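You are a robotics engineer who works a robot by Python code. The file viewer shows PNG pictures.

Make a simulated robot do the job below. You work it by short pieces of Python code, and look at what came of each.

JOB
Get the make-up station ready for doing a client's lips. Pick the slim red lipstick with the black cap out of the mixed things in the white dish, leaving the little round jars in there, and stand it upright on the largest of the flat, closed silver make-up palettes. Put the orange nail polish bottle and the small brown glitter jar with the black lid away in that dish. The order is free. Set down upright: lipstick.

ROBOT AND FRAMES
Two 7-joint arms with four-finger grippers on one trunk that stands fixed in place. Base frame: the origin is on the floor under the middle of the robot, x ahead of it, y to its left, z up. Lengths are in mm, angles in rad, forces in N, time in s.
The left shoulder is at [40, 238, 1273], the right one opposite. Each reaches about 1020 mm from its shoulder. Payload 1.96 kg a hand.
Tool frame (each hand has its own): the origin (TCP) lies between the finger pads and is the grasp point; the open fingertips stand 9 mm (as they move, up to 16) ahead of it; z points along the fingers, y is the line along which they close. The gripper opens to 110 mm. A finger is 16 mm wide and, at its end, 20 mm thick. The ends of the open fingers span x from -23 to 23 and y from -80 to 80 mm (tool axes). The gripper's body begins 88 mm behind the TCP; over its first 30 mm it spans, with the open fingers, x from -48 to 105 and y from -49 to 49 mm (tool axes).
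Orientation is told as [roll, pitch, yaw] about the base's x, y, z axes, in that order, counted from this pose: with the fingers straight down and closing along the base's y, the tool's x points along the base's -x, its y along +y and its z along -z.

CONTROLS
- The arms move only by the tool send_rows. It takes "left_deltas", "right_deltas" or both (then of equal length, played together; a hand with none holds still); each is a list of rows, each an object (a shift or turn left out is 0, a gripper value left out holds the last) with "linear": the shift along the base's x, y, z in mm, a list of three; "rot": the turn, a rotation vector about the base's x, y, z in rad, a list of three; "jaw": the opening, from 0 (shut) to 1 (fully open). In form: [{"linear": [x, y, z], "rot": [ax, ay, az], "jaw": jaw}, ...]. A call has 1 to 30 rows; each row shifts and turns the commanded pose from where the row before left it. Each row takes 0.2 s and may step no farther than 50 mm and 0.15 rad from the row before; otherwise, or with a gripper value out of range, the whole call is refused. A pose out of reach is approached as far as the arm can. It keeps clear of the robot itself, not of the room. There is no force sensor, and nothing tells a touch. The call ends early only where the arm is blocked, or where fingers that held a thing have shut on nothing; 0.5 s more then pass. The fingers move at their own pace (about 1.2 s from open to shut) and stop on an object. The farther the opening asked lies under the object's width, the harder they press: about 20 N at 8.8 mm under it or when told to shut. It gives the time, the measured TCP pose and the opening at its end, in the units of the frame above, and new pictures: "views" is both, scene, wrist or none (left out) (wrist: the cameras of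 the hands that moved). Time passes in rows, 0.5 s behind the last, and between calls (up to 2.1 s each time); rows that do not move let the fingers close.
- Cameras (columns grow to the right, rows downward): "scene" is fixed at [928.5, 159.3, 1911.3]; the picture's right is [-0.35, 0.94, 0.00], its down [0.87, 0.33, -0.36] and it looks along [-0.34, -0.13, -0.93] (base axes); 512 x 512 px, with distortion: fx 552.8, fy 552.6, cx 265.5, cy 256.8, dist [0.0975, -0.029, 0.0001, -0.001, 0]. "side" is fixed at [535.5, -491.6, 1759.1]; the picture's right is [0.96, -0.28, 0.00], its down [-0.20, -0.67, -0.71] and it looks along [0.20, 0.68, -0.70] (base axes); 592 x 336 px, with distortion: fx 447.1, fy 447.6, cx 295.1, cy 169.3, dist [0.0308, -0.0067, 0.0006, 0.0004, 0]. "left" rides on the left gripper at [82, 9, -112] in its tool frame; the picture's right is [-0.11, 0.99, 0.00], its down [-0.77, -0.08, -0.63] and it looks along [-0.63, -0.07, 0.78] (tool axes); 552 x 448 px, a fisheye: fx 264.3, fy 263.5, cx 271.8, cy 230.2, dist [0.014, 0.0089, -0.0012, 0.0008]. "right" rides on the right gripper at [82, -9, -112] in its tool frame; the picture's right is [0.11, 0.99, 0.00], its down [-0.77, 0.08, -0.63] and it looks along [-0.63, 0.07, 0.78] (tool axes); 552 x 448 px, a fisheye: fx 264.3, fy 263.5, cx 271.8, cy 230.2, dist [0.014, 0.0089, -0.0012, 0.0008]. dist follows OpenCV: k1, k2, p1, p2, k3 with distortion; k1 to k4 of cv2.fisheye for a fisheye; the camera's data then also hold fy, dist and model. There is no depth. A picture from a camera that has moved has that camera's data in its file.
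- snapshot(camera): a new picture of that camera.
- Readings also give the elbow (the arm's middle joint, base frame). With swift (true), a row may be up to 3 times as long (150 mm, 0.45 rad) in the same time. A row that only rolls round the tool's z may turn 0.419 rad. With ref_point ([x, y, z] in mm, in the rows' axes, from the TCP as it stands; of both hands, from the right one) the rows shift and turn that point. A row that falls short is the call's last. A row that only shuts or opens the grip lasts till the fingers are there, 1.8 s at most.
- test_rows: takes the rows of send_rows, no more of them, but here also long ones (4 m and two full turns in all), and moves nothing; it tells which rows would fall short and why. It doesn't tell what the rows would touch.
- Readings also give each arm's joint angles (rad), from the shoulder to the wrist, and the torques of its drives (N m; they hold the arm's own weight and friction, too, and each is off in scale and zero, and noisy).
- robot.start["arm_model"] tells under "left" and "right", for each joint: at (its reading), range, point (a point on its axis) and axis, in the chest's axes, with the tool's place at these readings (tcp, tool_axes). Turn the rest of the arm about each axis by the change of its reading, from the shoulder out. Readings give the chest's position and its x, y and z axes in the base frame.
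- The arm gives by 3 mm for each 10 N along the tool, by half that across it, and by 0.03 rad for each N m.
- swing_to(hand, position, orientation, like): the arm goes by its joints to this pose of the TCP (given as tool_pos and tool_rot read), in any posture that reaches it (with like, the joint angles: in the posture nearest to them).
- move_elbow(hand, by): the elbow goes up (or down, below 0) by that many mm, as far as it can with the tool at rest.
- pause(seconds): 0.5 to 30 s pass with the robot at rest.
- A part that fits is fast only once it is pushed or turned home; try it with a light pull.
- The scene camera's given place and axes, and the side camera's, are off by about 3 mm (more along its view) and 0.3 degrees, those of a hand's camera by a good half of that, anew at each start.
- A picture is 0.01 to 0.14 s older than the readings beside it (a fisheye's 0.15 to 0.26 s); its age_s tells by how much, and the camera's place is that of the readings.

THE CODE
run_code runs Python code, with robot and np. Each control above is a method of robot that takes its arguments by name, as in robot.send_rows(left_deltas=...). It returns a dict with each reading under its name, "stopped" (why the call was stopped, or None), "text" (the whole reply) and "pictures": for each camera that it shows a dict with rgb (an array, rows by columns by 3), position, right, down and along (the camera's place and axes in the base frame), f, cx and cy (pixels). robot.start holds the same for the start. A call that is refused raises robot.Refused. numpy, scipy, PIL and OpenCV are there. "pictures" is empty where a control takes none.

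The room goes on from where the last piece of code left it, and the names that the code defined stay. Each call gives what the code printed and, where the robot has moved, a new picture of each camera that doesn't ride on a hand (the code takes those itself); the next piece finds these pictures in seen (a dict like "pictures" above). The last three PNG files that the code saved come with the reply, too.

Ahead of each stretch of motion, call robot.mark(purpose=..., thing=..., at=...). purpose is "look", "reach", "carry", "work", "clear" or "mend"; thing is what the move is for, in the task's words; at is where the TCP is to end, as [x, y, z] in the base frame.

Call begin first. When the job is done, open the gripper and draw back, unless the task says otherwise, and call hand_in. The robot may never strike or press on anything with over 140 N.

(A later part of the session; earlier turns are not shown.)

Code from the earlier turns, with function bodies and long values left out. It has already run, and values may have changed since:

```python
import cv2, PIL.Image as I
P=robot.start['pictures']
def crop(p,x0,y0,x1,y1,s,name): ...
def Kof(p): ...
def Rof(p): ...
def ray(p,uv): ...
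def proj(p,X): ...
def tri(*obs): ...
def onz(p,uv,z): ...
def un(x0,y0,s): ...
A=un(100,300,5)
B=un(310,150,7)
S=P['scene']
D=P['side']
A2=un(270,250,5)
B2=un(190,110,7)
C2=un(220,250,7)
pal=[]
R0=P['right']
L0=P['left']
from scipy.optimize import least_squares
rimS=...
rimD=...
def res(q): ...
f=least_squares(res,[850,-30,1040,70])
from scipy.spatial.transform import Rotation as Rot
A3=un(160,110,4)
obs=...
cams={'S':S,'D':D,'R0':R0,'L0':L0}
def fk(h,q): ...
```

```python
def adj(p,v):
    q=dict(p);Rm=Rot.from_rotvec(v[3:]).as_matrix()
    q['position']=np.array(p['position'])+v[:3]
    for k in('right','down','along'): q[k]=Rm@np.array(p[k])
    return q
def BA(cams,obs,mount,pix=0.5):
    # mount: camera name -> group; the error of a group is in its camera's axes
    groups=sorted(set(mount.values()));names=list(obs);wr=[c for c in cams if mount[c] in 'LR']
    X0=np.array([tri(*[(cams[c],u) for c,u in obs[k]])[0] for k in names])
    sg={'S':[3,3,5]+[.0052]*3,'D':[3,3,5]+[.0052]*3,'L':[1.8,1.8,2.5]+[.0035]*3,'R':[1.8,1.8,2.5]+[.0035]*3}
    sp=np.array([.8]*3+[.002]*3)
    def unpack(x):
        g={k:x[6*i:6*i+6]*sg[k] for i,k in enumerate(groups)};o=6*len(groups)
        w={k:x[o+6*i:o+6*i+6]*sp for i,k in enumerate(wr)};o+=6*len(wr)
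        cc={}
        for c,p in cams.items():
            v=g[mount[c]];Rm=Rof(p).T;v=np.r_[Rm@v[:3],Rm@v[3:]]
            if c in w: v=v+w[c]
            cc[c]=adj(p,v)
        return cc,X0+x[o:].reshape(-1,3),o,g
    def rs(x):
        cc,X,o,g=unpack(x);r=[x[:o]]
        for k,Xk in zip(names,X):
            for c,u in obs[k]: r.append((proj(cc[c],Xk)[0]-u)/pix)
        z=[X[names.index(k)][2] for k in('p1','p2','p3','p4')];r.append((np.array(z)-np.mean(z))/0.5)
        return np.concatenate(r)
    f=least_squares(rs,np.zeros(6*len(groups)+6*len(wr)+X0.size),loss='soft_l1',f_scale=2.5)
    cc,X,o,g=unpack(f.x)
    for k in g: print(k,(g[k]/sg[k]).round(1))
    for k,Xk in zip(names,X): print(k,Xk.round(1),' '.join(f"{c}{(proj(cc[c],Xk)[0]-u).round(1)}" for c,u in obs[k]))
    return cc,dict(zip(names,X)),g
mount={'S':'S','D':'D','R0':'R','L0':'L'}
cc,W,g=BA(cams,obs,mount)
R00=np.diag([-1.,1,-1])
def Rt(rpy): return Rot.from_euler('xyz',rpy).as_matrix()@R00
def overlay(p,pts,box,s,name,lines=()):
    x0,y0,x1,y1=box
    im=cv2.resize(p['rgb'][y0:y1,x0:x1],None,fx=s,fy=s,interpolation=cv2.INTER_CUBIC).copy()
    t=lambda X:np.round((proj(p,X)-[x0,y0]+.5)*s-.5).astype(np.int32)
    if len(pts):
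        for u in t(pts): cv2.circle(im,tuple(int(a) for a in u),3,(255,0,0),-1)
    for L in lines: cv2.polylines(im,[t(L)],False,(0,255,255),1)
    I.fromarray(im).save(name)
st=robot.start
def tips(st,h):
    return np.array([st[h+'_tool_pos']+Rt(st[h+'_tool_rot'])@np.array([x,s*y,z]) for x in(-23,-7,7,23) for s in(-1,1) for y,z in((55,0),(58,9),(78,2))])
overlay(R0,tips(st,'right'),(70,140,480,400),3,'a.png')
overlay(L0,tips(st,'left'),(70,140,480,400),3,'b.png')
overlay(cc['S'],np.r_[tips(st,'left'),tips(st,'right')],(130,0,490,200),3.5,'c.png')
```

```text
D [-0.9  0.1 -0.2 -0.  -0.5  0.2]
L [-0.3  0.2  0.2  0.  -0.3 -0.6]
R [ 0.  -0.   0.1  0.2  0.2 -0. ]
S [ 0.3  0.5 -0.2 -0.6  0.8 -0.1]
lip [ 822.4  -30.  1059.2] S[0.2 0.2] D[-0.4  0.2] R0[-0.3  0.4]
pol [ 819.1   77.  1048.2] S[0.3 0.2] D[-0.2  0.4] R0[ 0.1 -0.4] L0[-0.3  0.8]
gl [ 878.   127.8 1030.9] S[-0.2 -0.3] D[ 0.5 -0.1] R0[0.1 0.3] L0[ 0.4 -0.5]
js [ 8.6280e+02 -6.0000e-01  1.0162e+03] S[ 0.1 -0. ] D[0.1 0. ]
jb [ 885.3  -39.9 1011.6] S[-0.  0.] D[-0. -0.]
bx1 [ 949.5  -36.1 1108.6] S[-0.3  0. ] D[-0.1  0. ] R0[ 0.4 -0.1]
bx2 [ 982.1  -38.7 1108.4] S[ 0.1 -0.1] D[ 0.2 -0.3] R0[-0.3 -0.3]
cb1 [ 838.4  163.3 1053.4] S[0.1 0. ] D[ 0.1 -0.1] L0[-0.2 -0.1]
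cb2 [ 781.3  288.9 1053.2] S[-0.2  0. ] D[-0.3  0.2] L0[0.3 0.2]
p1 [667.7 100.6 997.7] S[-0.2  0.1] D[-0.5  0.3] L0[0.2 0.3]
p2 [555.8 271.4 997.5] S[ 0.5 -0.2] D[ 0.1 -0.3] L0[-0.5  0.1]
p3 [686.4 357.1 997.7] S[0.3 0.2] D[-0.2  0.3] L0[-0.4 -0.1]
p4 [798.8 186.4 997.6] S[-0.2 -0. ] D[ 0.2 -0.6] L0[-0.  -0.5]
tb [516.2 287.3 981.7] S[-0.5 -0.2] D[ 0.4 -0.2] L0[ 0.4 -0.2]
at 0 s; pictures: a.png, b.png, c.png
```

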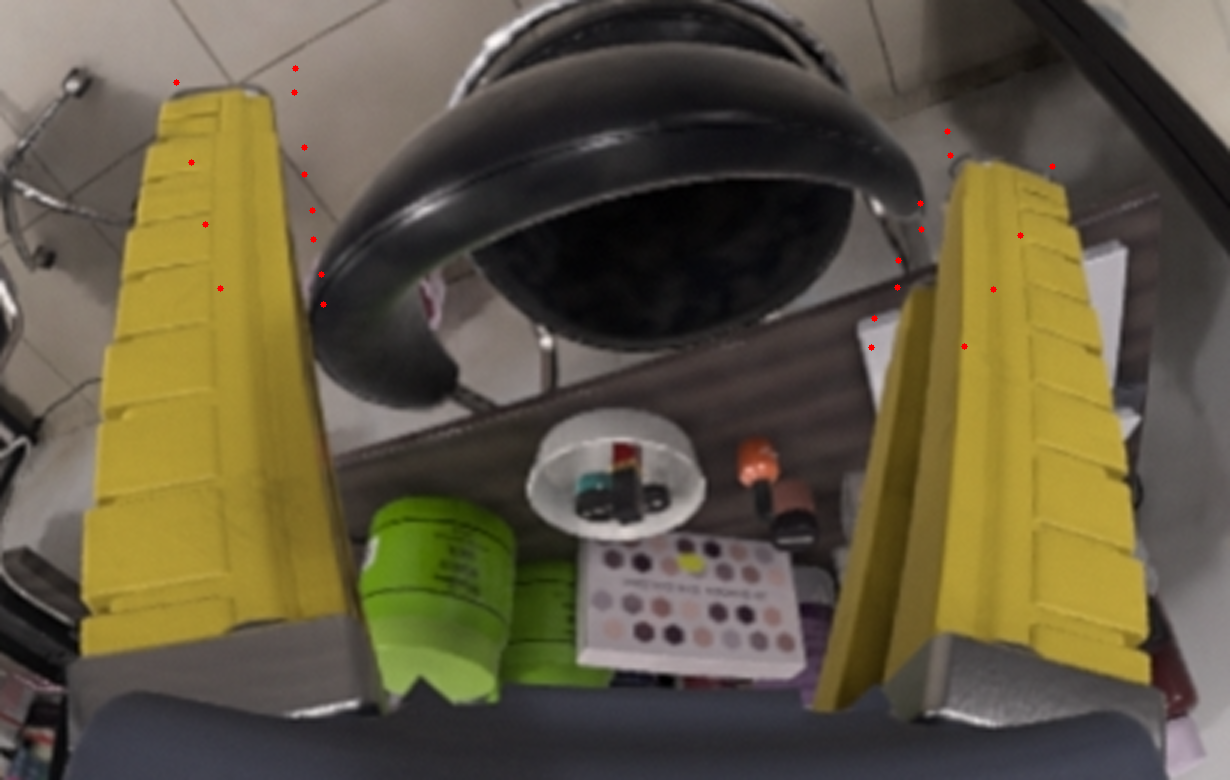

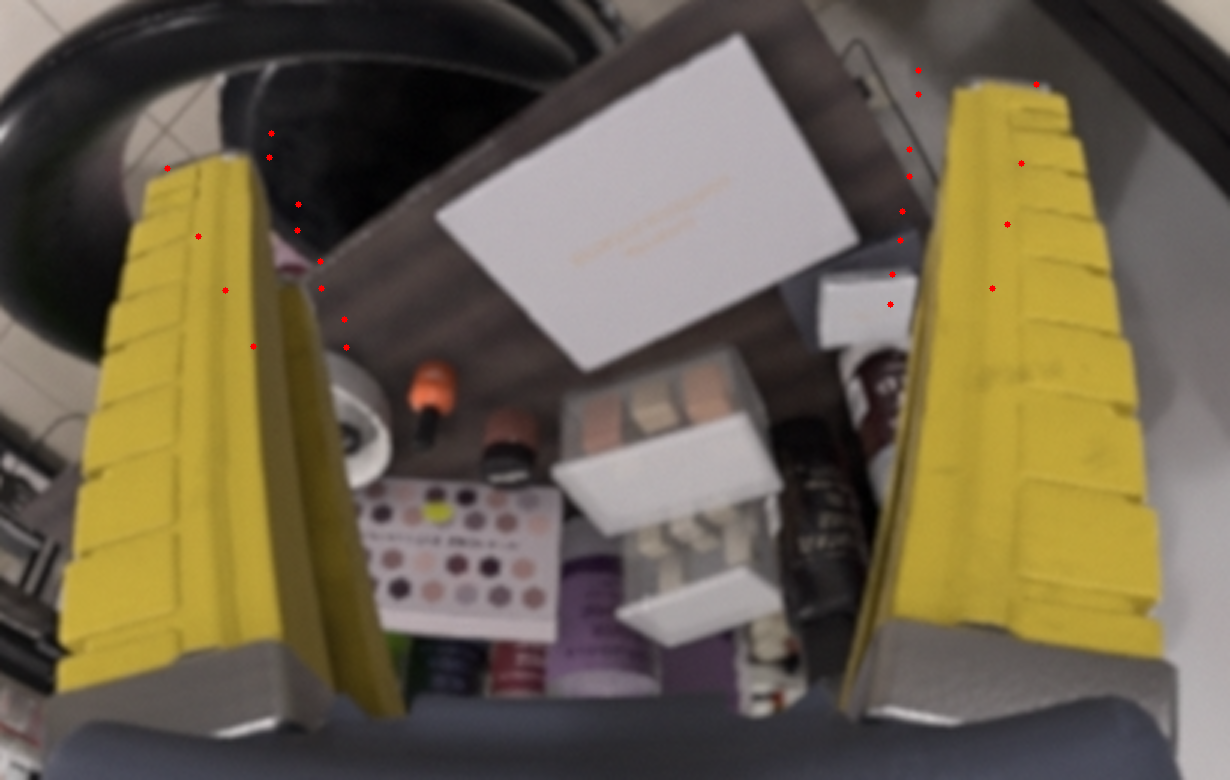

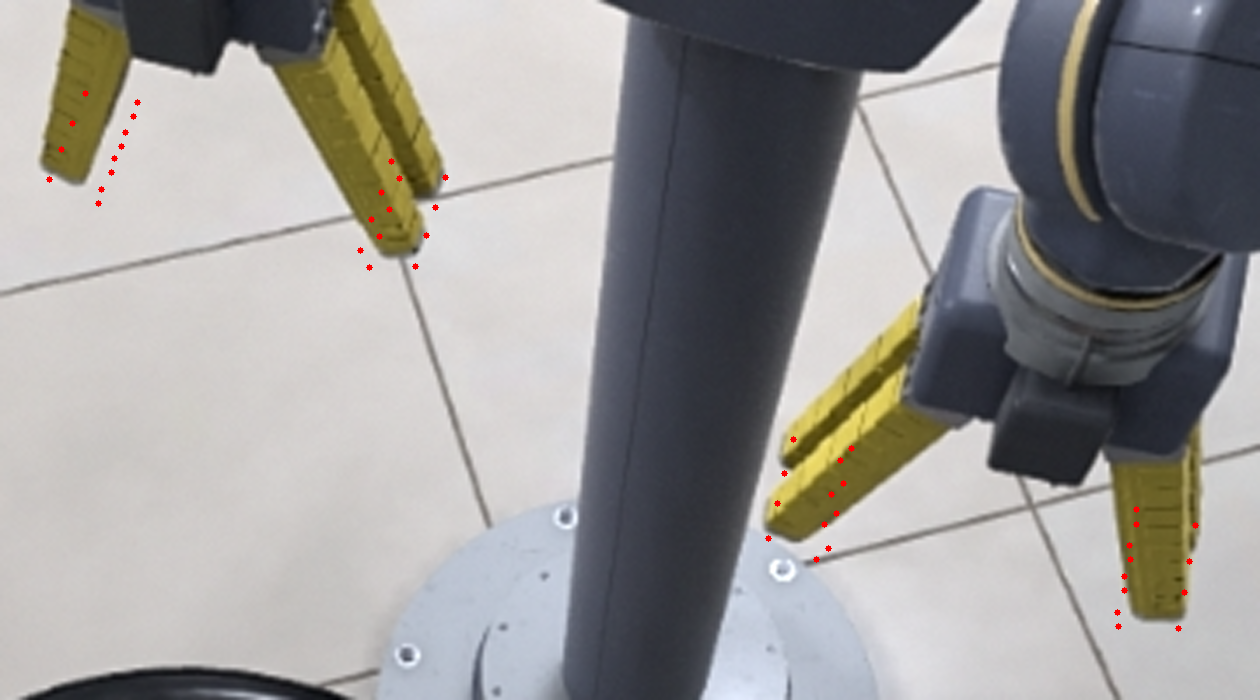

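```python
def ori(yaw,lean): return Rt([0,-np.radians(lean),np.radians(yaw)])
def tcp_for(X,Rm,g=(15,0,5)): return np.array(X,float)-Rm@np.array(g,float)
cur={'p':np.array(st['left_tool_pos'],float),'R':Rt(st['left_tool_rot']),'jaw':1.0}
def rows_of(poses,jaws=None):
    p,Rm=cur['p'],cur['R'];o=[]
    for i,(q,Q) in enumerate(poses):
        r={'linear':[float(a) for a in q-p],'rot':[float(a) for a in Rot.from_matrix(Q@Rm.T).as_rotvec()]}
        if jaws is not None and jaws[i] is not None: r['jaw']=float(jaws[i])
        o.append(r);p,Rm=q,Q
    return o
Rl=ori(-56.5,28)
seq=[((822,-30,1100),Rl),((822,-30,1038),Rl),((822,-30,1100),Rl),((677,229,1100),ori(-40,28)),((677,229,1050),ori(-40,28)),((677,229,1110),ori(-40,28)),
((878,128,1090),ori(-50,30)),((878,128,1025),ori(-50,30)),((878,128,1110),ori(-50,30)),((840,-60,1100),ori(-50,30)),((840,-60,1030),ori(-50,30)),((819,77,1100),ori(-30,25)),((819,77,1035),ori(-30,25)),((820,-15,1040),ori(-30,25))]
t=robot.test_rows(left_deltas=rows_of([(tcp_for(x,Q),Q) for x,Q in seq]));print(t['text'])
def infinger(p,st,h,uv,x=23):
    o,d=ray(p,uv);Rm=Rt(st[h+'_tool_rot']);o=Rm.T@(o-st[h+'_tool_pos']);d=Rm.T@d
    return (o+d*(x-o[0])/d[0]).round(1)
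F=un(70,140,3)
for u in [(250,157),(277,640),(150,182),(58,660),(955,90),(893,615),(1066,97),(1160,620)]: print(infinger(cc['L0'],st,'left',F(*u)))
```

```text
left hand would fall short: row 1, 2, 3, 4, 5, 6, 7, 8, 9, 10, 11, 12, 13, 14 (row 1: joint 7 at its end (1 is at the shoulder); short by 187.0 mm and 0.506 rad; another posture of the arm reaches the last pose)
[ 23.  -59.4  -0.5]
[ 23.  -24.8 -86.4]
[ 23.  -79.5  -4. ]
[ 23.  -48.1 -91.3]
[23.  60.5  0. ]
[ 23.   25.7 -85.9]
[23.  79.9 -3.6]
[ 23.   48.3 -91. ]
at 0 s; pictures: scene, side
```

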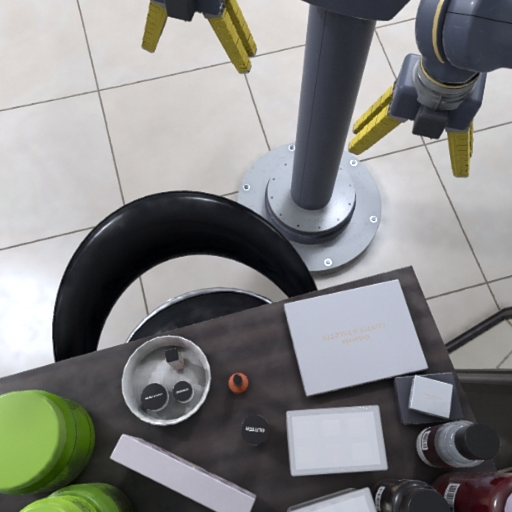

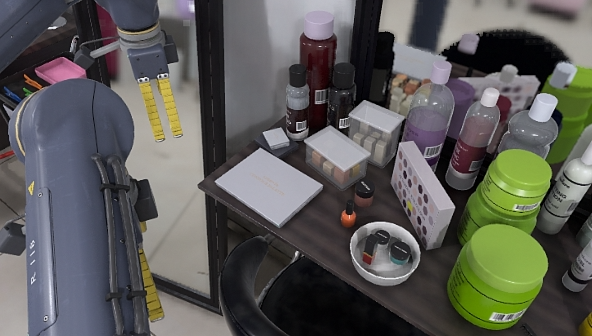

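```python
def ik(h,p,Rm,q0,elz=None):
    m=robot.start['arm_model'][h];rg=np.array(m['range'])
    def r(q):
        a,Q,pts=fk(h,q)
        o=[a-p,200*Rot.from_matrix(Q@Rm.T).as_rotvec(),0.05*(q-q0)]
        if elz is not None:o.append([0.02*(pts[3][2]-elz)])
        return np.concatenate(o)
    lo=rg[:,0].copy();hi=rg[:,1].copy();lo[[4,6]]=-7;hi[[4,6]]=7
    f=least_squares(r,np.clip(q0,lo+1e-3,hi-1e-3),bounds=(lo,hi));a,Q,pts=fk(h,f.x)
    return f.x,np.linalg.norm(f.fun[:6]),pts[3]
qL=np.array(st['left_joint angles']);qR=np.array(st['right_joint angles'])
qL2,e,el=ik('left',cur['p'],cur['R'],np.r_[qL[:4],-0.3,-2.2,2.1],1412);print(qL2.round(2),e,el)
np.set_printoptions(suppress=True,linewidth=150)
for h,q0 in(('left',qL),('left',qL2),('right',qR)):
    print(h,q0.round(2))
    L_=[('lip',(822,-30,1038),-56.5,28),('pal',(677,229,1050),-40,28),('pal',(677,229,1050),0,28),('gl',(878,128,1025),-50,30),('dish',(840,-60,1030),-50,30),('dish',(840,-60,1030),-10,30),('pol',(819,77,1035),-10,25)] if h=='left' else [('lip',(822,-30,1038),33.5,28),('pal',(677,229,1050),33.5,28),('pol',(819,77,1035),20,28),('gl',(878,128,1025),24,42),('dish',(840,-60,1030),20,30)]
    for n,x,yw,ln in L_:
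        Q=ori(yw,ln)
        for ez in(1350,1250,1170):
            q,e,el=ik(h,tcp_for(x,Q),Q,q0,ez);print(n,yw,q.round(2),round(e,1),el.round())
```

```text
[ 1.98  0.75 -1.49  1.97  2.77 -2.21  2.15] 5.735547151328902e-05 [ 357.87525646  515.03230301 1412.03937001]
left [ 1.98  0.75 -1.5   1.96 -1.93  2.21 -2.56]
lip -56.5 [ 1.8  -0.03 -2.42  0.78 -0.7   0.91 -3.98] 0.0 [ 476.  202. 1350.]
lip -56.5 [ 1.51  0.09 -1.49  0.78 -1.88  1.32 -3.84] 0.0 [ 483.  243. 1250.]
lip -56.5 [ 1.28 -0.03 -0.73  0.78 -2.74  1.72 -4.1 ] 0.0 [ 470.  203. 1170.]
pal -40 [ 1.84  0.78 -2.01  1.73 -1.79  0.96 -3.15] 0.0 [ 368.  527. 1350.]
pal -40 [ 1.49  0.82 -1.48  1.73 -2.1   1.34 -3.29] 0.0 [ 365.  540. 1250.]
pal -40 [ 1.22  0.76 -1.06  1.73 -2.37  1.65 -3.47] 0.0 [ 365.  522. 1170.]
pal 0 [ 1.82  0.71 -1.97  1.82 -2.27  1.29 -2.27] 0.0 [ 389.  502. 1350.]
pal 0 [ 1.5   0.74 -1.49  1.82 -2.55  1.65 -2.54] 0.0 [ 387.  514. 1250.]
pal 0 [ 1.24  0.69 -1.11  1.82 -2.82  1.95 -2.8 ] 0.0 [ 385.  498. 1170.]
gl -50 [ 1.73  0.1  -2.57  0.57 -0.48  1.01 -4.26] 0.0 [ 481.  263. 1316.]
gl -50 [ 1.52  0.21 -1.56  0.57 -1.67  1.27 -4.08] 0.0 [ 479.  298. 1250.]
gl -50 [ 1.27 -0.02 -0.08  0.57 -3.24  1.77 -4.47] 0.0 [ 472.  227. 1174.]
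dish -50 [ 1.77 -0.14 -2.57  0.65 -0.52  0.86 -3.92] 0.0 [ 472.  159. 1334.]
dish -50 [ 1.52 -0.01 -1.54  0.65 -1.84  1.22 -3.73] 0.0 [ 482.  203. 1250.]
dish -50 [ 1.27 -0.16 -0.52  0.65 -2.96  1.65 -4.05] 0.0 [ 463.  154. 1170.]
dish -10 [ 1.81 -0.18 -2.48  0.78 -1.23  0.84 -2.68] 0.0 [ 465.  138. 1350.]
dish -10 [ 1.52 -0.04 -1.56  0.78 -2.34  1.34 -2.79] 0.0 [ 480.  187. 1250.]
dish -10 [ 1.28 -0.13 -0.85  0.78 -3.09  1.65 -3.13] 0.0 [ 463.  155. 1170.]
pol -10 [ 1.79  0.19 -2.13  1.07 -1.7   1.04 -2.7 ] 0.0 [ 473.  294. 1350.]
pol -10 [ 1.51  0.26 -1.51  1.07 -2.34  1.47 -2.88] 0.0 [ 476.  319. 1250.]
pol -10 [ 1.29  0.19 -1.01  1.07 -2.86  1.79 -3.16] 0.0 [ 468.  294. 1170.]
left [ 1.98  0.75 -1.49  1.97  2.77 -2.21  2.15]
lip -56.5 [ 1.8  -0.03 -2.42  0.78  2.92 -0.91 -0.36] 0.0 [ 476.  202. 1350.]
lip -56.5 [ 1.51  0.09 -1.49  0.78  2.   -1.32  0.04] 0.0 [ 483.  243. 1250.]
lip -56.5 [ 1.28 -0.03 -0.72  0.78  1.45 -1.72  0.1 ] 0.0 [ 470.  202. 1170.]
pal -40 [ 1.84  0.78 -2.01  1.73  1.86 -0.96  0.5 ] 0.0 [ 368.  527. 1350.]
pal -40 [ 1.49  0.82 -1.48  1.73  1.79 -1.34  0.6 ] 0.0 [ 365.  540. 1250.]
pal -40 [ 1.22  0.76 -1.06  1.73  1.77 -1.66  0.66] 0.0 [ 365.  522. 1170.]
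pal 0 [ 1.82  0.7  -1.97  1.82  1.59 -1.29  1.59] 0.0 [ 389.  502. 1350.]
pal 0 [ 1.5   0.74 -1.49  1.82  1.59 -1.65  1.6 ] 0.0 [ 387.  514. 1250.]
pal 0 [ 1.24  0.69 -1.11  1.82  1.59 -1.95  1.61] 0.0 [ 385.  498. 1170.]
gl -50 [ 1.73  0.1  -2.57  0.57  3.2  -1.01 -0.58] 0.0 [ 481.  263. 1316.]
gl -50 [ 1.52  0.21 -1.56  0.57  2.17 -1.27 -0.23] 0.0 [ 479.  298. 1250.]
gl -50 [ 1.27 -0.02 -0.08  0.57  0.99 -1.77 -0.23] 0.0 [ 472.  226. 1174.]
dish -50 [ 1.77 -0.14 -2.57  0.65  3.07 -0.86 -0.32] 0.0 [ 472.  159. 1334.]
dish -50 [ 1.52 -0.01 -1.54  0.65  1.97 -1.22  0.08] 0.0 [ 482.  203. 1250.]
dish -50 [ 1.27 -0.16 -0.52  0.65  1.17 -1.65  0.08] 0.0 [ 463.  153. 1170.]
dish -10 [ 1.81 -0.18 -2.48  0.78  2.35 -0.84  0.9 ] 0.0 [ 465.  138. 1350.]
dish -10 [ 1.52 -0.04 -1.56  0.78  1.56 -1.34  1.1 ] 0.0 [ 480.  187. 1250.]
dish -10 [ 1.28 -0.13 -0.85  0.78  1.04 -1.65  1.01] 0.0 [ 463.  155. 1170.]
pol -10 [ 1.79  0.19 -2.13  1.07  2.   -1.04  1.  ] 0.0 [ 473.  294. 1350.]
pol -10 [ 1.51  0.26 -1.51  1.07  1.65 -1.47  1.11] 0.0 [ 476.  319. 1250.]
pol -10 [ 1.29  0.19 -1.01  1.07  1.4  -1.79  1.09] 0.0 [ 468.  294. 1170.]
right [ 1.84  0.57 -1.26  2.08 -1.99  2.33 -2.49]
lip 33.5 [ 1.79  0.15 -2.16  1.02 -1.4   0.87 -3.18] 0.0 [ 475. -278. 1350.]
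lip 33.5 [ 1.51  0.23 -1.51  1.02 -2.12  1.3  -3.27] 0.0 [ 478. -305. 1250.]
lip 33.5 [ 1.29  0.15 -0.99  1.02 -2.66  1.64 -3.51] 0.0 [ 470. -279. 1170.]
pal 33.5 [ 1.78 -0.18 -1.95  1.17 -1.87  1.08 -2.59] 0.0 [ 464. -130. 1350.]
pal 33.5 [ 1.51 -0.14 -1.51  1.17 -2.41  1.49 -2.81] 0.0 [ 473. -146. 1250.]
pal 33.5 [ 1.3  -0.19 -1.14  1.17 -2.88  1.79 -3.1 ] 0.0 [ 457. -125. 1170.]
pol 20 [ 1.8  -0.12 -2.3   0.85 -1.36  0.89 -2.83] 0.0 [ 470. -160. 1350.]
pol 20 [ 1.51 -0.02 -1.52  0.85 -2.29  1.36 -2.95] 0.0 [ 481. -196. 1250.]
pol 20 [ 1.29 -0.11 -0.89  0.85 -2.98  1.69 -3.27] 0.0 [ 465. -165. 1170.]
gl 24 [ 1.71 -0.28 -2.57  0.58 -0.96  0.57 -2.95] 0.0 [ 460.  -99. 1304.]
gl 24 [ 1.53 -0.16 -1.76  0.58 -1.97  0.88 -2.9 ] 0.0 [ 471. -135. 1250.]
gl 24 [ 1.26 -0.26 -0.68  0.58 -3.03  1.22 -3.29] 0.0 [ 451. -106. 1170.]
dish 20 [ 1.79  0.16 -2.21  1.03 -1.52  0.83 -2.85] 0.0 [ 475. -283. 1350.]
dish 20 [ 1.52  0.25 -1.56  1.03 -2.21  1.26 -2.99] 0.0 [ 477. -315. 1250.]
dish 20 [ 1.3   0.19 -1.04  1.03 -2.71  1.58 -3.25] 0.0 [ 468. -293. 1170.]
at 0 s; pictures: none, as the robot has not moved
```

```python
def orf(head,lean): return ori(head+180,-lean)
G=np.array([-15.,0,5])
def pose(X,head,lean): Q=orf(head,lean);return (tcp_for(X,Q,G),Q)
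def path(wps,v=42,w=0.135,blend=0,ramp=3,nmin=3):
    # rows through the waypoints, eased at both ends, corners rounded
    ps=[cur['p']]+[a for a,_ in wps];Rs=[cur['R']]+[b for _,b in wps]
    from scipy.spatial.transform import Slerp
    c=np.r_[0,np.cumsum([max(np.linalg.norm(ps[i+1]-ps[i])/v,Rot.from_matrix(Rs[i+1]@Rs[i].T).magnitude()/w,1e-3) for i in range(len(wps))])]
    sl=Slerp(c,Rot.from_matrix(np.array(Rs)));ps=np.array(ps)
    n=nmin
    while True:
        k=np.arange(n);sp=np.minimum(1,np.minimum(k+.6,n-k-.6)/ramp)
        if sp.sum()>=c[-1]:break
        n+=1
    s=np.minimum(np.cumsum(sp)/sp.sum()*c[-1],c[-1]);o=[]
    for a in s:
        b=min(blend,a,c[-1]-a);aa=np.clip(np.linspace(a-b,a+b,9),0,c[-1])
        o.append((np.array([np.interp(aa,c,ps[:,j]).mean() for j in range(3)]),sl(aa).mean().as_matrix()))
    return o
last={}
def go(poses,jaws=None,views='wrist'):
    r=robot.send_rows(left_deltas=rows_of(poses,jaws),views=views)
    cur['p'],cur['R']=poses[-1]
    last.clear();last.update(r)
    Q=Rt(r['left_tool_rot'])
    print('stopped',r['stopped'],'t',r['clock'],'tcp',r['left_tool_pos'],'err',(r['left_tool_pos']-cur['p']).round(1),Rot.from_matrix(Q@cur['R'].T).as_rotvec().round(3),'G',(r['left_tool_pos']+Q@G).round(1),'w',r['left_grip_width']);print(r['left_joint angles'],r['left_joint torques'],r['left_elbow'])
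    return r
seq=[((810,-12,1100),-56.5,28),((822,-30,1038),-56.5,28),((822,-30,1100),-56.5,28),((677,229,1100),-56.5,28),((677,229,1050),-56.5,28),((677,229,1110),-56.5,28),
((878,128,1090),-52,30),((878,128,1022),-52,30),((878,128,1110),-52,30),((840,-60,1100),-50,30),((840,-60,1025),-50,30),((819,77,1100),-45,28),((819,77,1035),-45,28),((820,-15,1040),-45,28)]
print(robot.test_rows(left_deltas=rows_of([pose(*a) for a in seq]))['text'])
pp=path([pose(*seq[0])]);print(len(pp),robot.test_rows(left_deltas=rows_of(pp))['text'])
print('tub',tri((cc['S'],(17,440)),(cc['D'],(507,253))))
print('clear box',[onz(cc['S'],u,1053.3) for u in[(286,410.5),(378,404.5),(387,469),(290.5,475.5)]])
print('box',[onz(cc['S'],u,1108.5) for u in[(123,434),(256,495)]])
```

```text
every row is in reach
19 every row is in reach
tub (array([1003.6, -162.1, 1118.3]), [1.4, 1.4])
clear box [array([ 838.3,  163.1, 1053.3]), array([ 781.4,  288.9, 1053.3]), array([ 862.2,  324.8, 1053.3]), array([ 919.3,  198.7, 1053.3])]
box [array([ 949.7,  -35.9, 1108.5]), array([ 957.8,  161.4, 1108.5])]
at 0 s; pictures: scene, side
```

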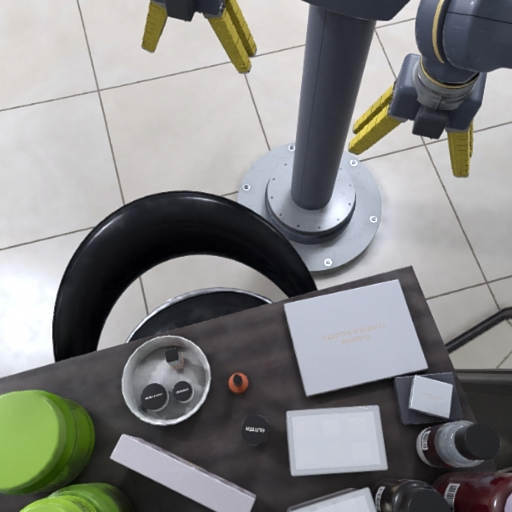

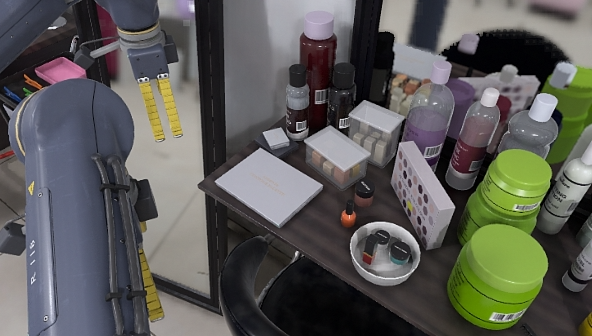

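```python
robot.mark(purpose='reach',thing='slim red lipstick with the black cap',at=[float(a) for a in pose((822,-30,1038),-56.5,28)[0]])
pp=path([pose((810,-12,1100),-56.5,28)])
r=go(pp,[None]*6+[0.42]*(len(pp)-6))
L1=robot.snapshot(camera='left')['pictures']['left'];st1=dict(r)
crop(L1,0,0,552,448,2.2,'a.png')
```

```text
stopped None t 4.3 tcp [818.2, -20.9, 1108.8] err [ 2.2  0.2 -2.7] [ 0.003  0.002 -0.003] G [ 812.2  -11.8 1097.4] w 48.1
[1.457, 0.113, -1.126, 0.88, -2.286, 1.621, -0.778] [40.16, -0.4, 10.76, 6.59, 0.35, -0.44, 0.18] [481.2, 257.8, 1235.9]
at 4 s; pictures: scene, side, a.png
```

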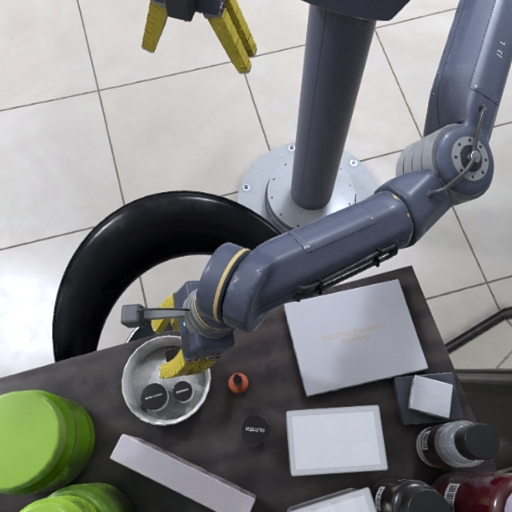

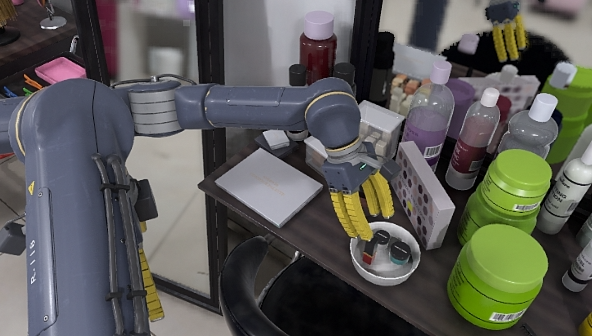

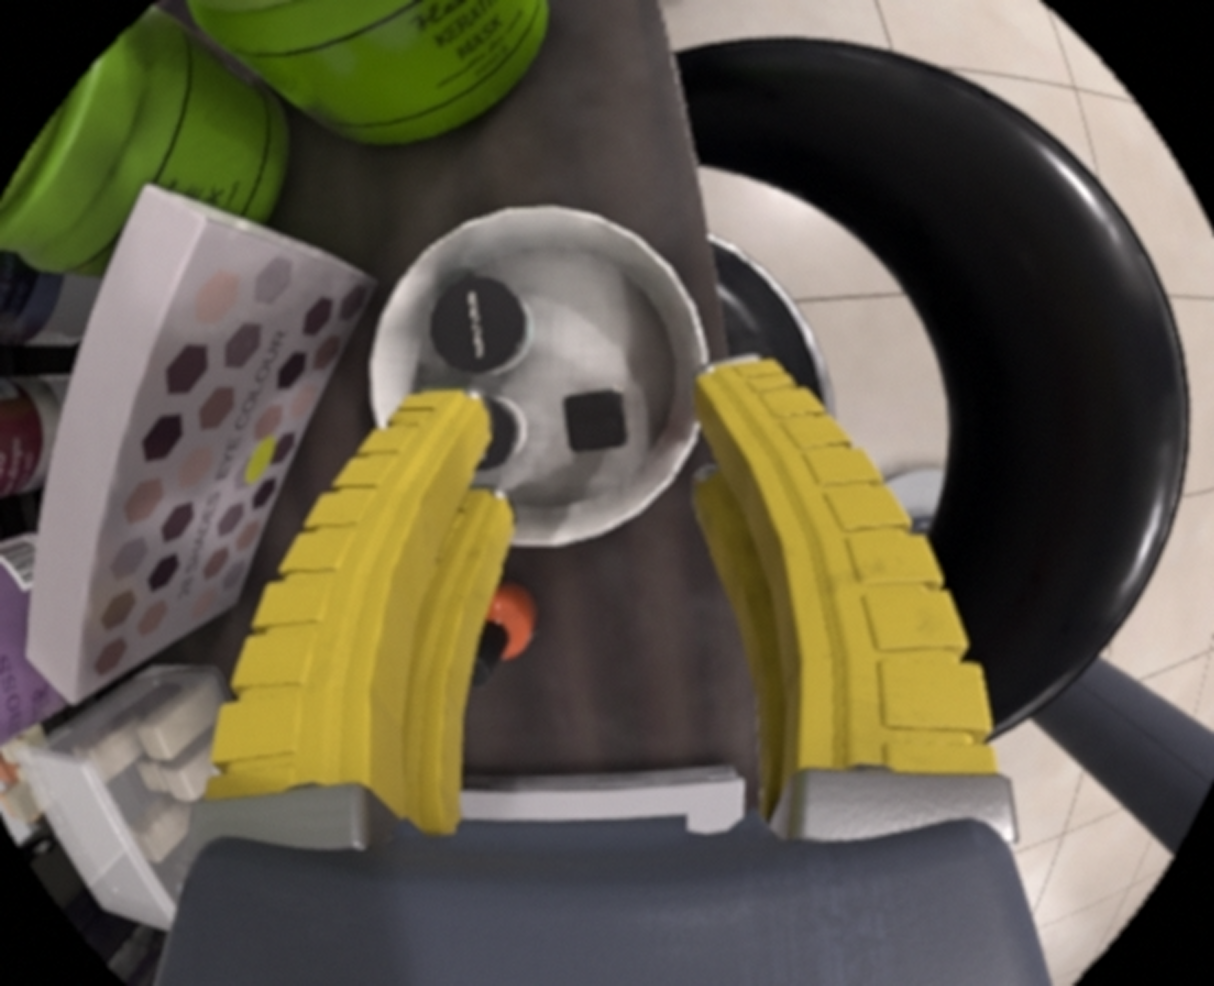

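```python
S1=seen['scene'];D1=seen['side']
crop(L1,160,85,350,275,6,'a.png')
crop(D1,320,160,430,290,9,'b.png')
crop(S1,110,280,250,430,7,'c.png')
print({k:v for k,v in L1.items() if k!='rgb'})
print(st1['left_tool_pos']+Rt(st1['left_tool_rot'])@[82,9,-112])
def cal(p,k):
    Rm=Rof(p).T;v=g[k];return adj(p,np.r_[Rm@v[:3],Rm@v[3:]])
F=un(0,0,2.2)
for u in [(372,785),(372,665),(390,570),(425,495),(475,430),(478,402),(455,390),(415,394),(803,768),(803,650),(783,550),(755,470),(705,400),(700,378),(722,364),(775,362)]: print(u,infinger(cal(L1,'L'),st1,'left',F(*u)))
```

```text
{'position': array([ 822.8,  -42.1, 1247.5]), 'right': array([-0.8825, -0.4678, -0.05  ]), 'down': array([-0.4679,  0.8618,  0.1958]), 'along': array([-0.0485,  0.1962, -0.9793]), 'f': 264.3, 'cx': 271.8, 'cy': 230.2, 'fy': 263.5, 'dist': array([ 0.014 ,  0.0089, -0.0012,  0.0008]), 'model': 'fisheye', 'age_s': 0.253}
[ 821.83847294  -42.83147254 1246.11267977]
(372, 785) [ 23.  -25.5 -87.7]
(372, 665) [ 23.  -30.1 -70. ]
(390, 570) [ 23.  -32.4 -51.4]
(425, 495) [ 23.  -31.  -32.2]
(475, 430) [ 23.  -25.2 -10.8]
(478, 402) [ 23.  -26.9   1.8]
(455, 390) [ 23.  -34.1   9.6]
(415, 394) [ 23.  -44.7  10.3]
(803, 768) [ 23.   23.  -87.4]
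(803, 650) [ 23.   26.4 -71.4]
(783, 550) [ 23.   27.9 -53.2]
(755, 470) [ 23.   27.9 -33. ]
(705, 400) [23.  22.9 -7. ]
(700, 378) [23.  23.4  3.3]
(722, 364) [23.  29.6  9.8]
(775, 362) [23.  42.3  9.3]
at 4 s; pictures: a.png, b.png, c.png
```

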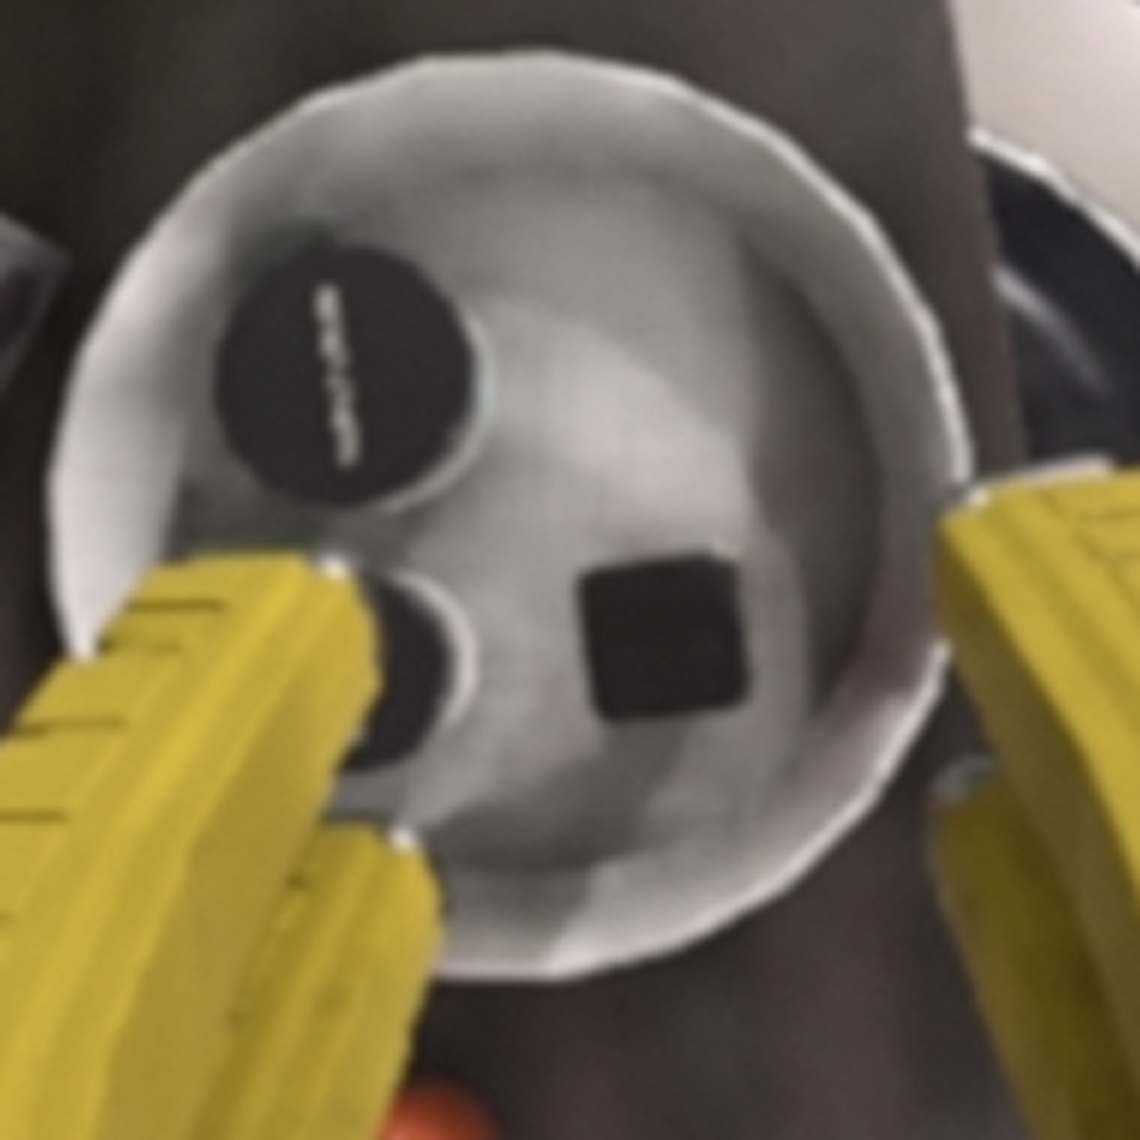

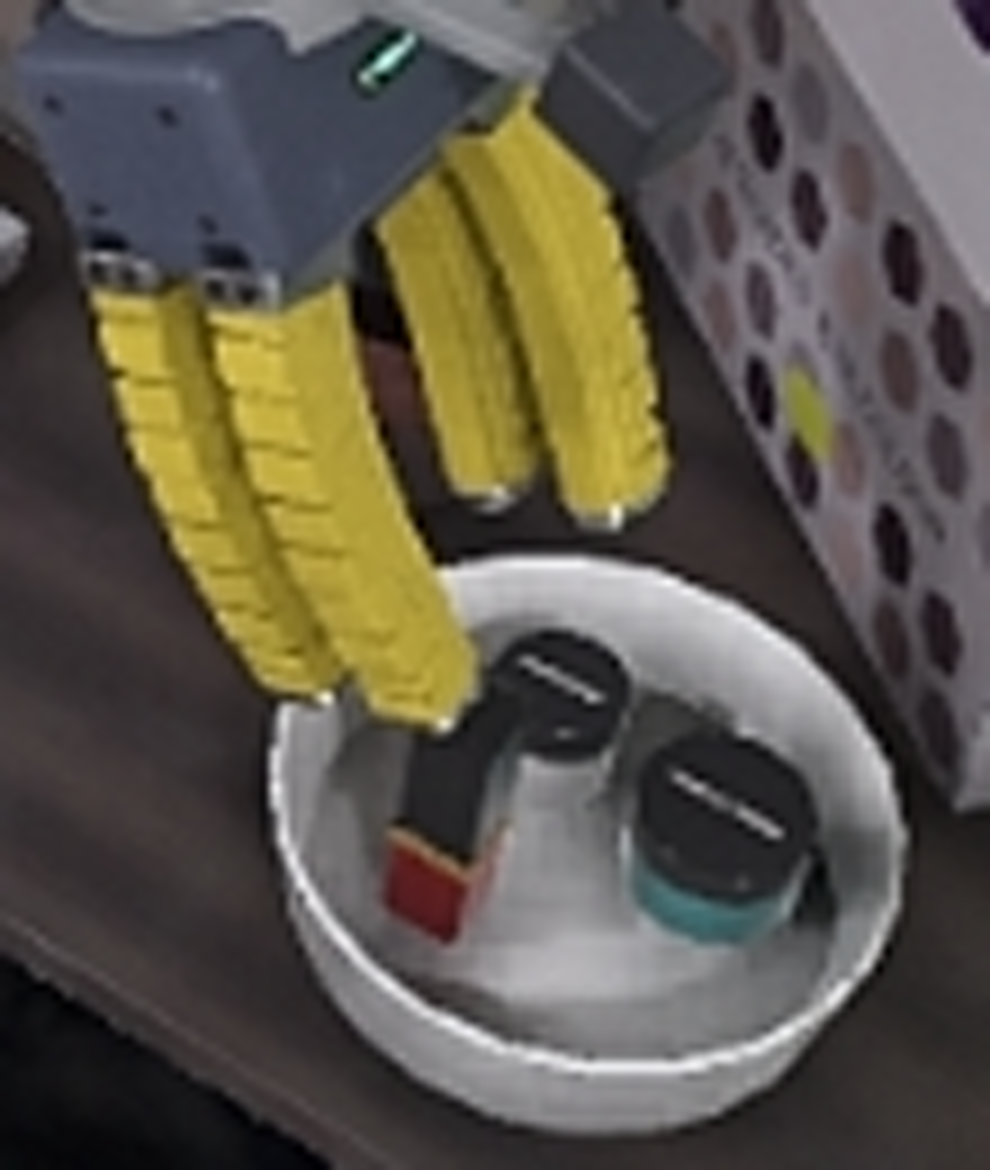

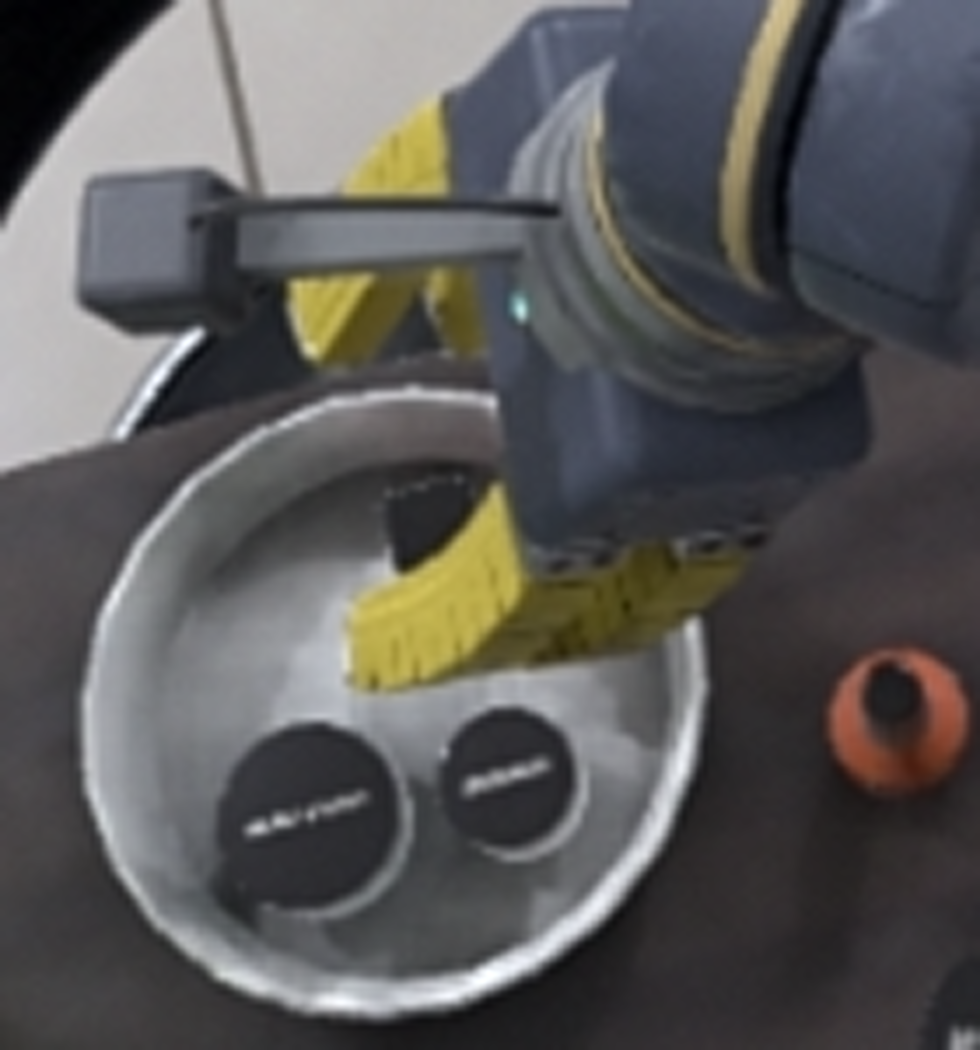

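```python
Q0=Rt(st['left_tool_rot']);M_R=Q0.T@Rof(L0).T;M_p=Q0.T@(L0['position']-st['left_tool_pos']);print(M_p,M_R.round(3))
def toolof(p):
    Q=Rof(p).T@M_R.T;return p['position']-Q@M_p,Q
print(toolof(L1)[0],toolof(r['pictures']['left'])[0],cur['p'])
E=un(160,85,6)
cams['L1']=L1;mount['L1']='L'
obs['lip'].append(('L1',E(664,638)));obs['jb'].append(('L1',E(343,376)))
obs['bx1'].append(('L1',F(212,218)));obs['bx2'].append(('L1',F(148,184)))
obs['bx3']=[('S',un(0,330,2.5)(640,413)),('D',un(250,0,3)(448,428)),('L1',F(75,703))]
cc,W,g=BA(cams,obs,mount)
zl=W['lip'][2]
cs=np.array([onz(cc['L1'],E(*u),zl) for u in[(576,570),(734,549),(752,707),(597,727)]]);print(cs,cs.mean(0),[ (np.degrees(np.arctan2(*(cs[i]-cs[i-1])[1::-1])).round(1),np.linalg.norm(cs[i]-cs[i-1]).round(1)) for i in range(4)])
rimL=[(47,490),(85,340),(190,190),(340,85),(540,47),(700,90),(860,205),(940,330),(972,470),(880,795),(790,885),(660,955),(540,982)]
def circ(sets,q0):
    def res(q):
        o=[]
        for p,f,pts in sets:
            for u in pts:
                oo,d=ray(p,f(*u));X=oo+d*(q[2]-oo[2])/d[2];o.append(np.hypot(X[0]-q[0],X[1]-q[1])-q[3])
        return o
    f=least_squares(res,q0);print(f.x.round(1),np.round(f.fun,1));return f.x
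rim=circ(((cc['S'],A,rimS),(cc['D'],B,rimD),(cc['L1'],E,rimL)),[850,-30,1015,70])
E2=un(320,160,9)
flo=circ(((cc['L1'],E,[(450,182),(560,168),(680,195),(790,275),(865,400),(882,520),(855,660),(700,828),(560,872),(460,870),(178,490)]),(cc['D'],B,[(325,680),(360,625),(410,600),(590,607),(660,645),(720,760)]),(cc['S'],A,[(190,315),(250,255),(330,230),(525,380)])),[850,-30,988,58])
print('lip bottom',[onz(cc['D'],B(*u),z) for z in(985,990) for u in[(369,776),(420,803)]])
```

```text
[  81.49435757   10.21802701 -112.22883591] [[-0.108 -0.773 -0.625]
 [ 0.994 -0.083 -0.068]
 [ 0.001 -0.629  0.777]]
[ 820.38627072  -20.06378319 1110.21791072] [ 820.38627072  -20.06378319 1110.21791072] [ 816.01437789  -21.08673379 1111.45681141]
D [-0.6  0.1 -0.2  0.  -0.2 -0.2]
L [ 0.7  0.6  0.6  0.1  0.1 -0.9]
R [ 0.1  0.   0.1  0.   0.2 -0.1]
S [-0.1  1.1 -0.8 -1.1  1.3  0.1]
lip [ 825.8  -28.6 1057.4] S[0.2 0.1] D[-0.5  0.2] R0[-0.2  0.4] L1[-0.1 -0.1]
pol [ 822.8   78.9 1046.1] S[0.4 0.2] D[-0.1  0.4] R0[ 0.1 -0.4] L0[-0.4  0.8]
gl [ 882.1  129.9 1028.7] S[-0.  -0.3] D[ 0.6 -0.1] R0[0.  0.3] L0[ 0.3 -0.4]
js [ 866.6    0.9 1014.2] S[ 0.1 -0.1] D[0.1 0. ]
jb [ 889.2  -38.3 1009.6] S[0.2 0. ] D[-0.1 -0.1] L1[ 0.  -0.2]
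bx1 [ 953.3  -35.3 1106.9] S[-0.2 -0.2] D[-0.   0.4] R0[ 0.4 -0.3] L1[-0.2  0. ]
bx2 [ 986.2  -37.3 1108.3] S[ 0.2 -0. ] D[ 0.5 -0.7] R0[-0.2  0.1] L1[ 0.3 -0. ]
cb1 [ 842.3  165.6 1051.1] S[ 0.3 -0. ] D[ 0.2 -0.1] L0[-0.3 -0.1]
cb2 [ 785.1  291.9 1050.6] S[-0.1  0. ] D[-0.1  0.2] L0[0.2 0.1]
p1 [670.8 102.6 994.5] S[-0.3  0.1] D[-0.5  0.3] L0[0.4 0.2]
p2 [558.3 274.5 994.2] S[ 0.3 -0.3] D[ 0.1 -0.4] L0[-0.4  0.2]
p3 [689.8 360.8 994.5] S[0.4 0.1] D[-0.1  0.2] L0[-0.4 -0. ]
p4 [802.7 189.  994.5] S[-0.1  0. ] D[ 0.3 -0.5] L0[-0.  -0.6]
tb [518.6 290.7 977.5] S[-0.6 -0.2] D[ 0.3 -0.1] L0[ 0.6 -0.2]
bx3 [ 963.3  161.8 1109.8] S[-0.9  0.5] D[-0.9 -0.1] L1[0.2 0.3]
[[ 838.8  -30.8 1057.4]
 [ 823.5  -41.9 1057.4]
 [ 812.6  -26.3 1057.4]
 [ 827.8  -15.3 1057.4]] [ 825.675  -28.575 1057.4  ] [(np.float64(-54.6), np.float64(19.0)), (np.float64(-144.0), np.float64(18.9)), (np.float64(124.9), np.float64(19.0)), (np.float64(35.9), np.float64(18.8))]
[ 858.   -30.3 1012.9   70.5] [ 0.4 -0.2  0.   0.2 -1.  -2.5 -0.9  0.8  0.9  0.5  0.6 -0.2  0.5 -0.1 -0.9 -0.6 -0.1 -1.9 -0.7 -2.6 -1.3  0.1  1.2 -0.3  1.4  0.8  0.1  0.7  1.2
  0.2  0.3  0.4  0.1  0.5  0.6  0.7  1.2]
[857.8 -30.8 987.4  59.2] [-1.5 -0.8 -0.2 -0.3 -0.3 -0.5  0.3  0.5  0.7  1.3  0.4 -1.2  0.  -1.4 -0.9  1.4  0.2  1.7  1.5 -0.7 -0.3]
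lip bottom [array([813.5, -27.7, 985. ]), array([824.1, -40.4, 985. ]), array([811.7, -30.7, 990. ]), array([822.2, -43.3, 990. ])]
at 4 s; pictures: none, as the robot has not moved
```

```python
M_p=np.array([82,9,-112.])
def stof(p):
    a,Q=toolof(p);return {'left_tool_pos':a,'left_tool_rot':Rot.from_matrix(Q@R00).as_euler('xyz')}
print(stof(L1),fk('left',st1['left_joint angles'])[0])
for u in [(372,785),(803,768),(425,495),(755,470),(478,402),(700,378),(415,394),(775,362),(210,798),(997,772)]: print(u,infinger(L1,stof(L1),'left',F(*u)),infinger(cal(L1,'L'),stof(L1),'left',F(*u)))
F3=un(70,140,3)
for u in [(250,157),(955,90),(277,640),(893,615),(150,182),(1066,97)]: print(infinger(L0,stof(L0),'left',F3(*u)),infinger(cal(L0,'L'),stof(L0),'left',F3(*u)))
E3=un(110,280,7)
a,Q=toolof(L1)
for o in [((cc['D'],E2(617,518)),(cc['L1'],E(333,568))),((cc['D'],E2(497,495)),(cc['L1'],E(402,838)))]:
    X=tri(*o);print(X,Q.T@(X[0]-a))
print('lip in tool',Q.T@(W['lip']-a))
```

```text
{'left_tool_pos': array([ 819.06425542,  -20.27118295, 1110.18548031]), 'left_tool_rot': array([0.00093107, 0.48530635, 2.15371776])} [ 817.81891003  -21.45767059 1109.47484637]
(372, 785) [ 23.  -23.8 -86.5] [ 23.  -21.4 -87. ]
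(803, 768) [ 23.   24.7 -86.2] [ 23.   25.4 -86.6]
(425, 495) [ 23.  -29.1 -31. ] [ 23.  -26.7 -33.4]
(755, 470) [ 23.   29.6 -32.1] [ 23.   30.2 -34.1]
(478, 402) [ 23.  -24.9   2.9] [ 23.  -22.7  -0.5]
(700, 378) [23.  25.2  4.1] [23.  25.9  1. ]
(415, 394) [ 23.  -42.8  11.6] [ 23.  -40.    7.7]
(775, 362) [23.  44.1 10. ] [23.  44.1  6.8]
(210, 798) [ 23. -47. -91.] [ 23.  -43.8 -91.4]
(997, 772) [ 23.   47.1 -91.4] [ 23.   47.2 -91.6]
[ 23.  -61.    2.1] [ 23.  -57.4  -1.6]
[23.  61.1  1.9] [23.  60.7 -0.9]
[ 23.  -26.  -85.6] [ 23.  -23.5 -86.1]
[ 23.   25.5 -85.2] [ 23.   26.3 -85.7]
[ 23.  -81.5  -1.4] [ 23.  -77.2  -5.1]
[23.  80.8 -1.9] [23.  79.9 -4.4]
(array([ 854.3,  -23.4, 1104.5]), [0.0, 0.0]) [ 16.815766   -27.71017735  15.27026872]
(array([ 838.9,   -0.6, 1090.8]), [0.0, 0.0]) [-13.90980062 -27.40278387  14.55336241]
lip in tool [-15.16938138  -1.07093953  51.71512709]
at 4 s; pictures: none, as the robot has not moved
```

```python
X=onz(L1,E(664,638),1058);print(X,Q.T@(X-a))
G=np.array([-15.,0,2])
off=(a+np.array(st1['left_tool_pos']))/2-cur['p'];print('off',off)
tgt=np.array([X[0],X[1],1038])-off
print(tgt)
assert np.linalg.norm(tgt[:2]-[823,-29])<4
r=go(path([pose(tgt,-54.5,28)],v=22,ramp=2))
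L2=robot.snapshot(camera='left')['pictures']['left'];print(toolof(L2)[0])
crop(L2,160,100,380,320,5,'a.png')
crop(robot.snapshot(camera='side')['pictures']['side'],320,170,440,300,8,'b.png')
```

```text
[ 827.9  -29.  1058. ] [-13.59254915  -2.62096229  51.82230926]
off [ 2.61774982  0.50114232 -1.96407125]
[ 825.28225018  -29.50114232 1039.96407125]
stopped None t 6.0 tcp [832.4, -37.4, 1049.3] err [-0.   2.1  0.5] [ 0.001  0.    -0.006] G [ 825.3  -27.3 1040.5] w 48.1
[1.396, 0.045, -1.129, 0.756, -2.293, 1.508, -0.77] [39.83, -1.2, 9.73, 6.49, 0.35, -0.48, 0.12] [478.4, 226.0, 1211.7]
[ 832.07568758  -37.46692196 1050.68166313]
at 6 s; pictures: scene, side, a.png, b.png
```

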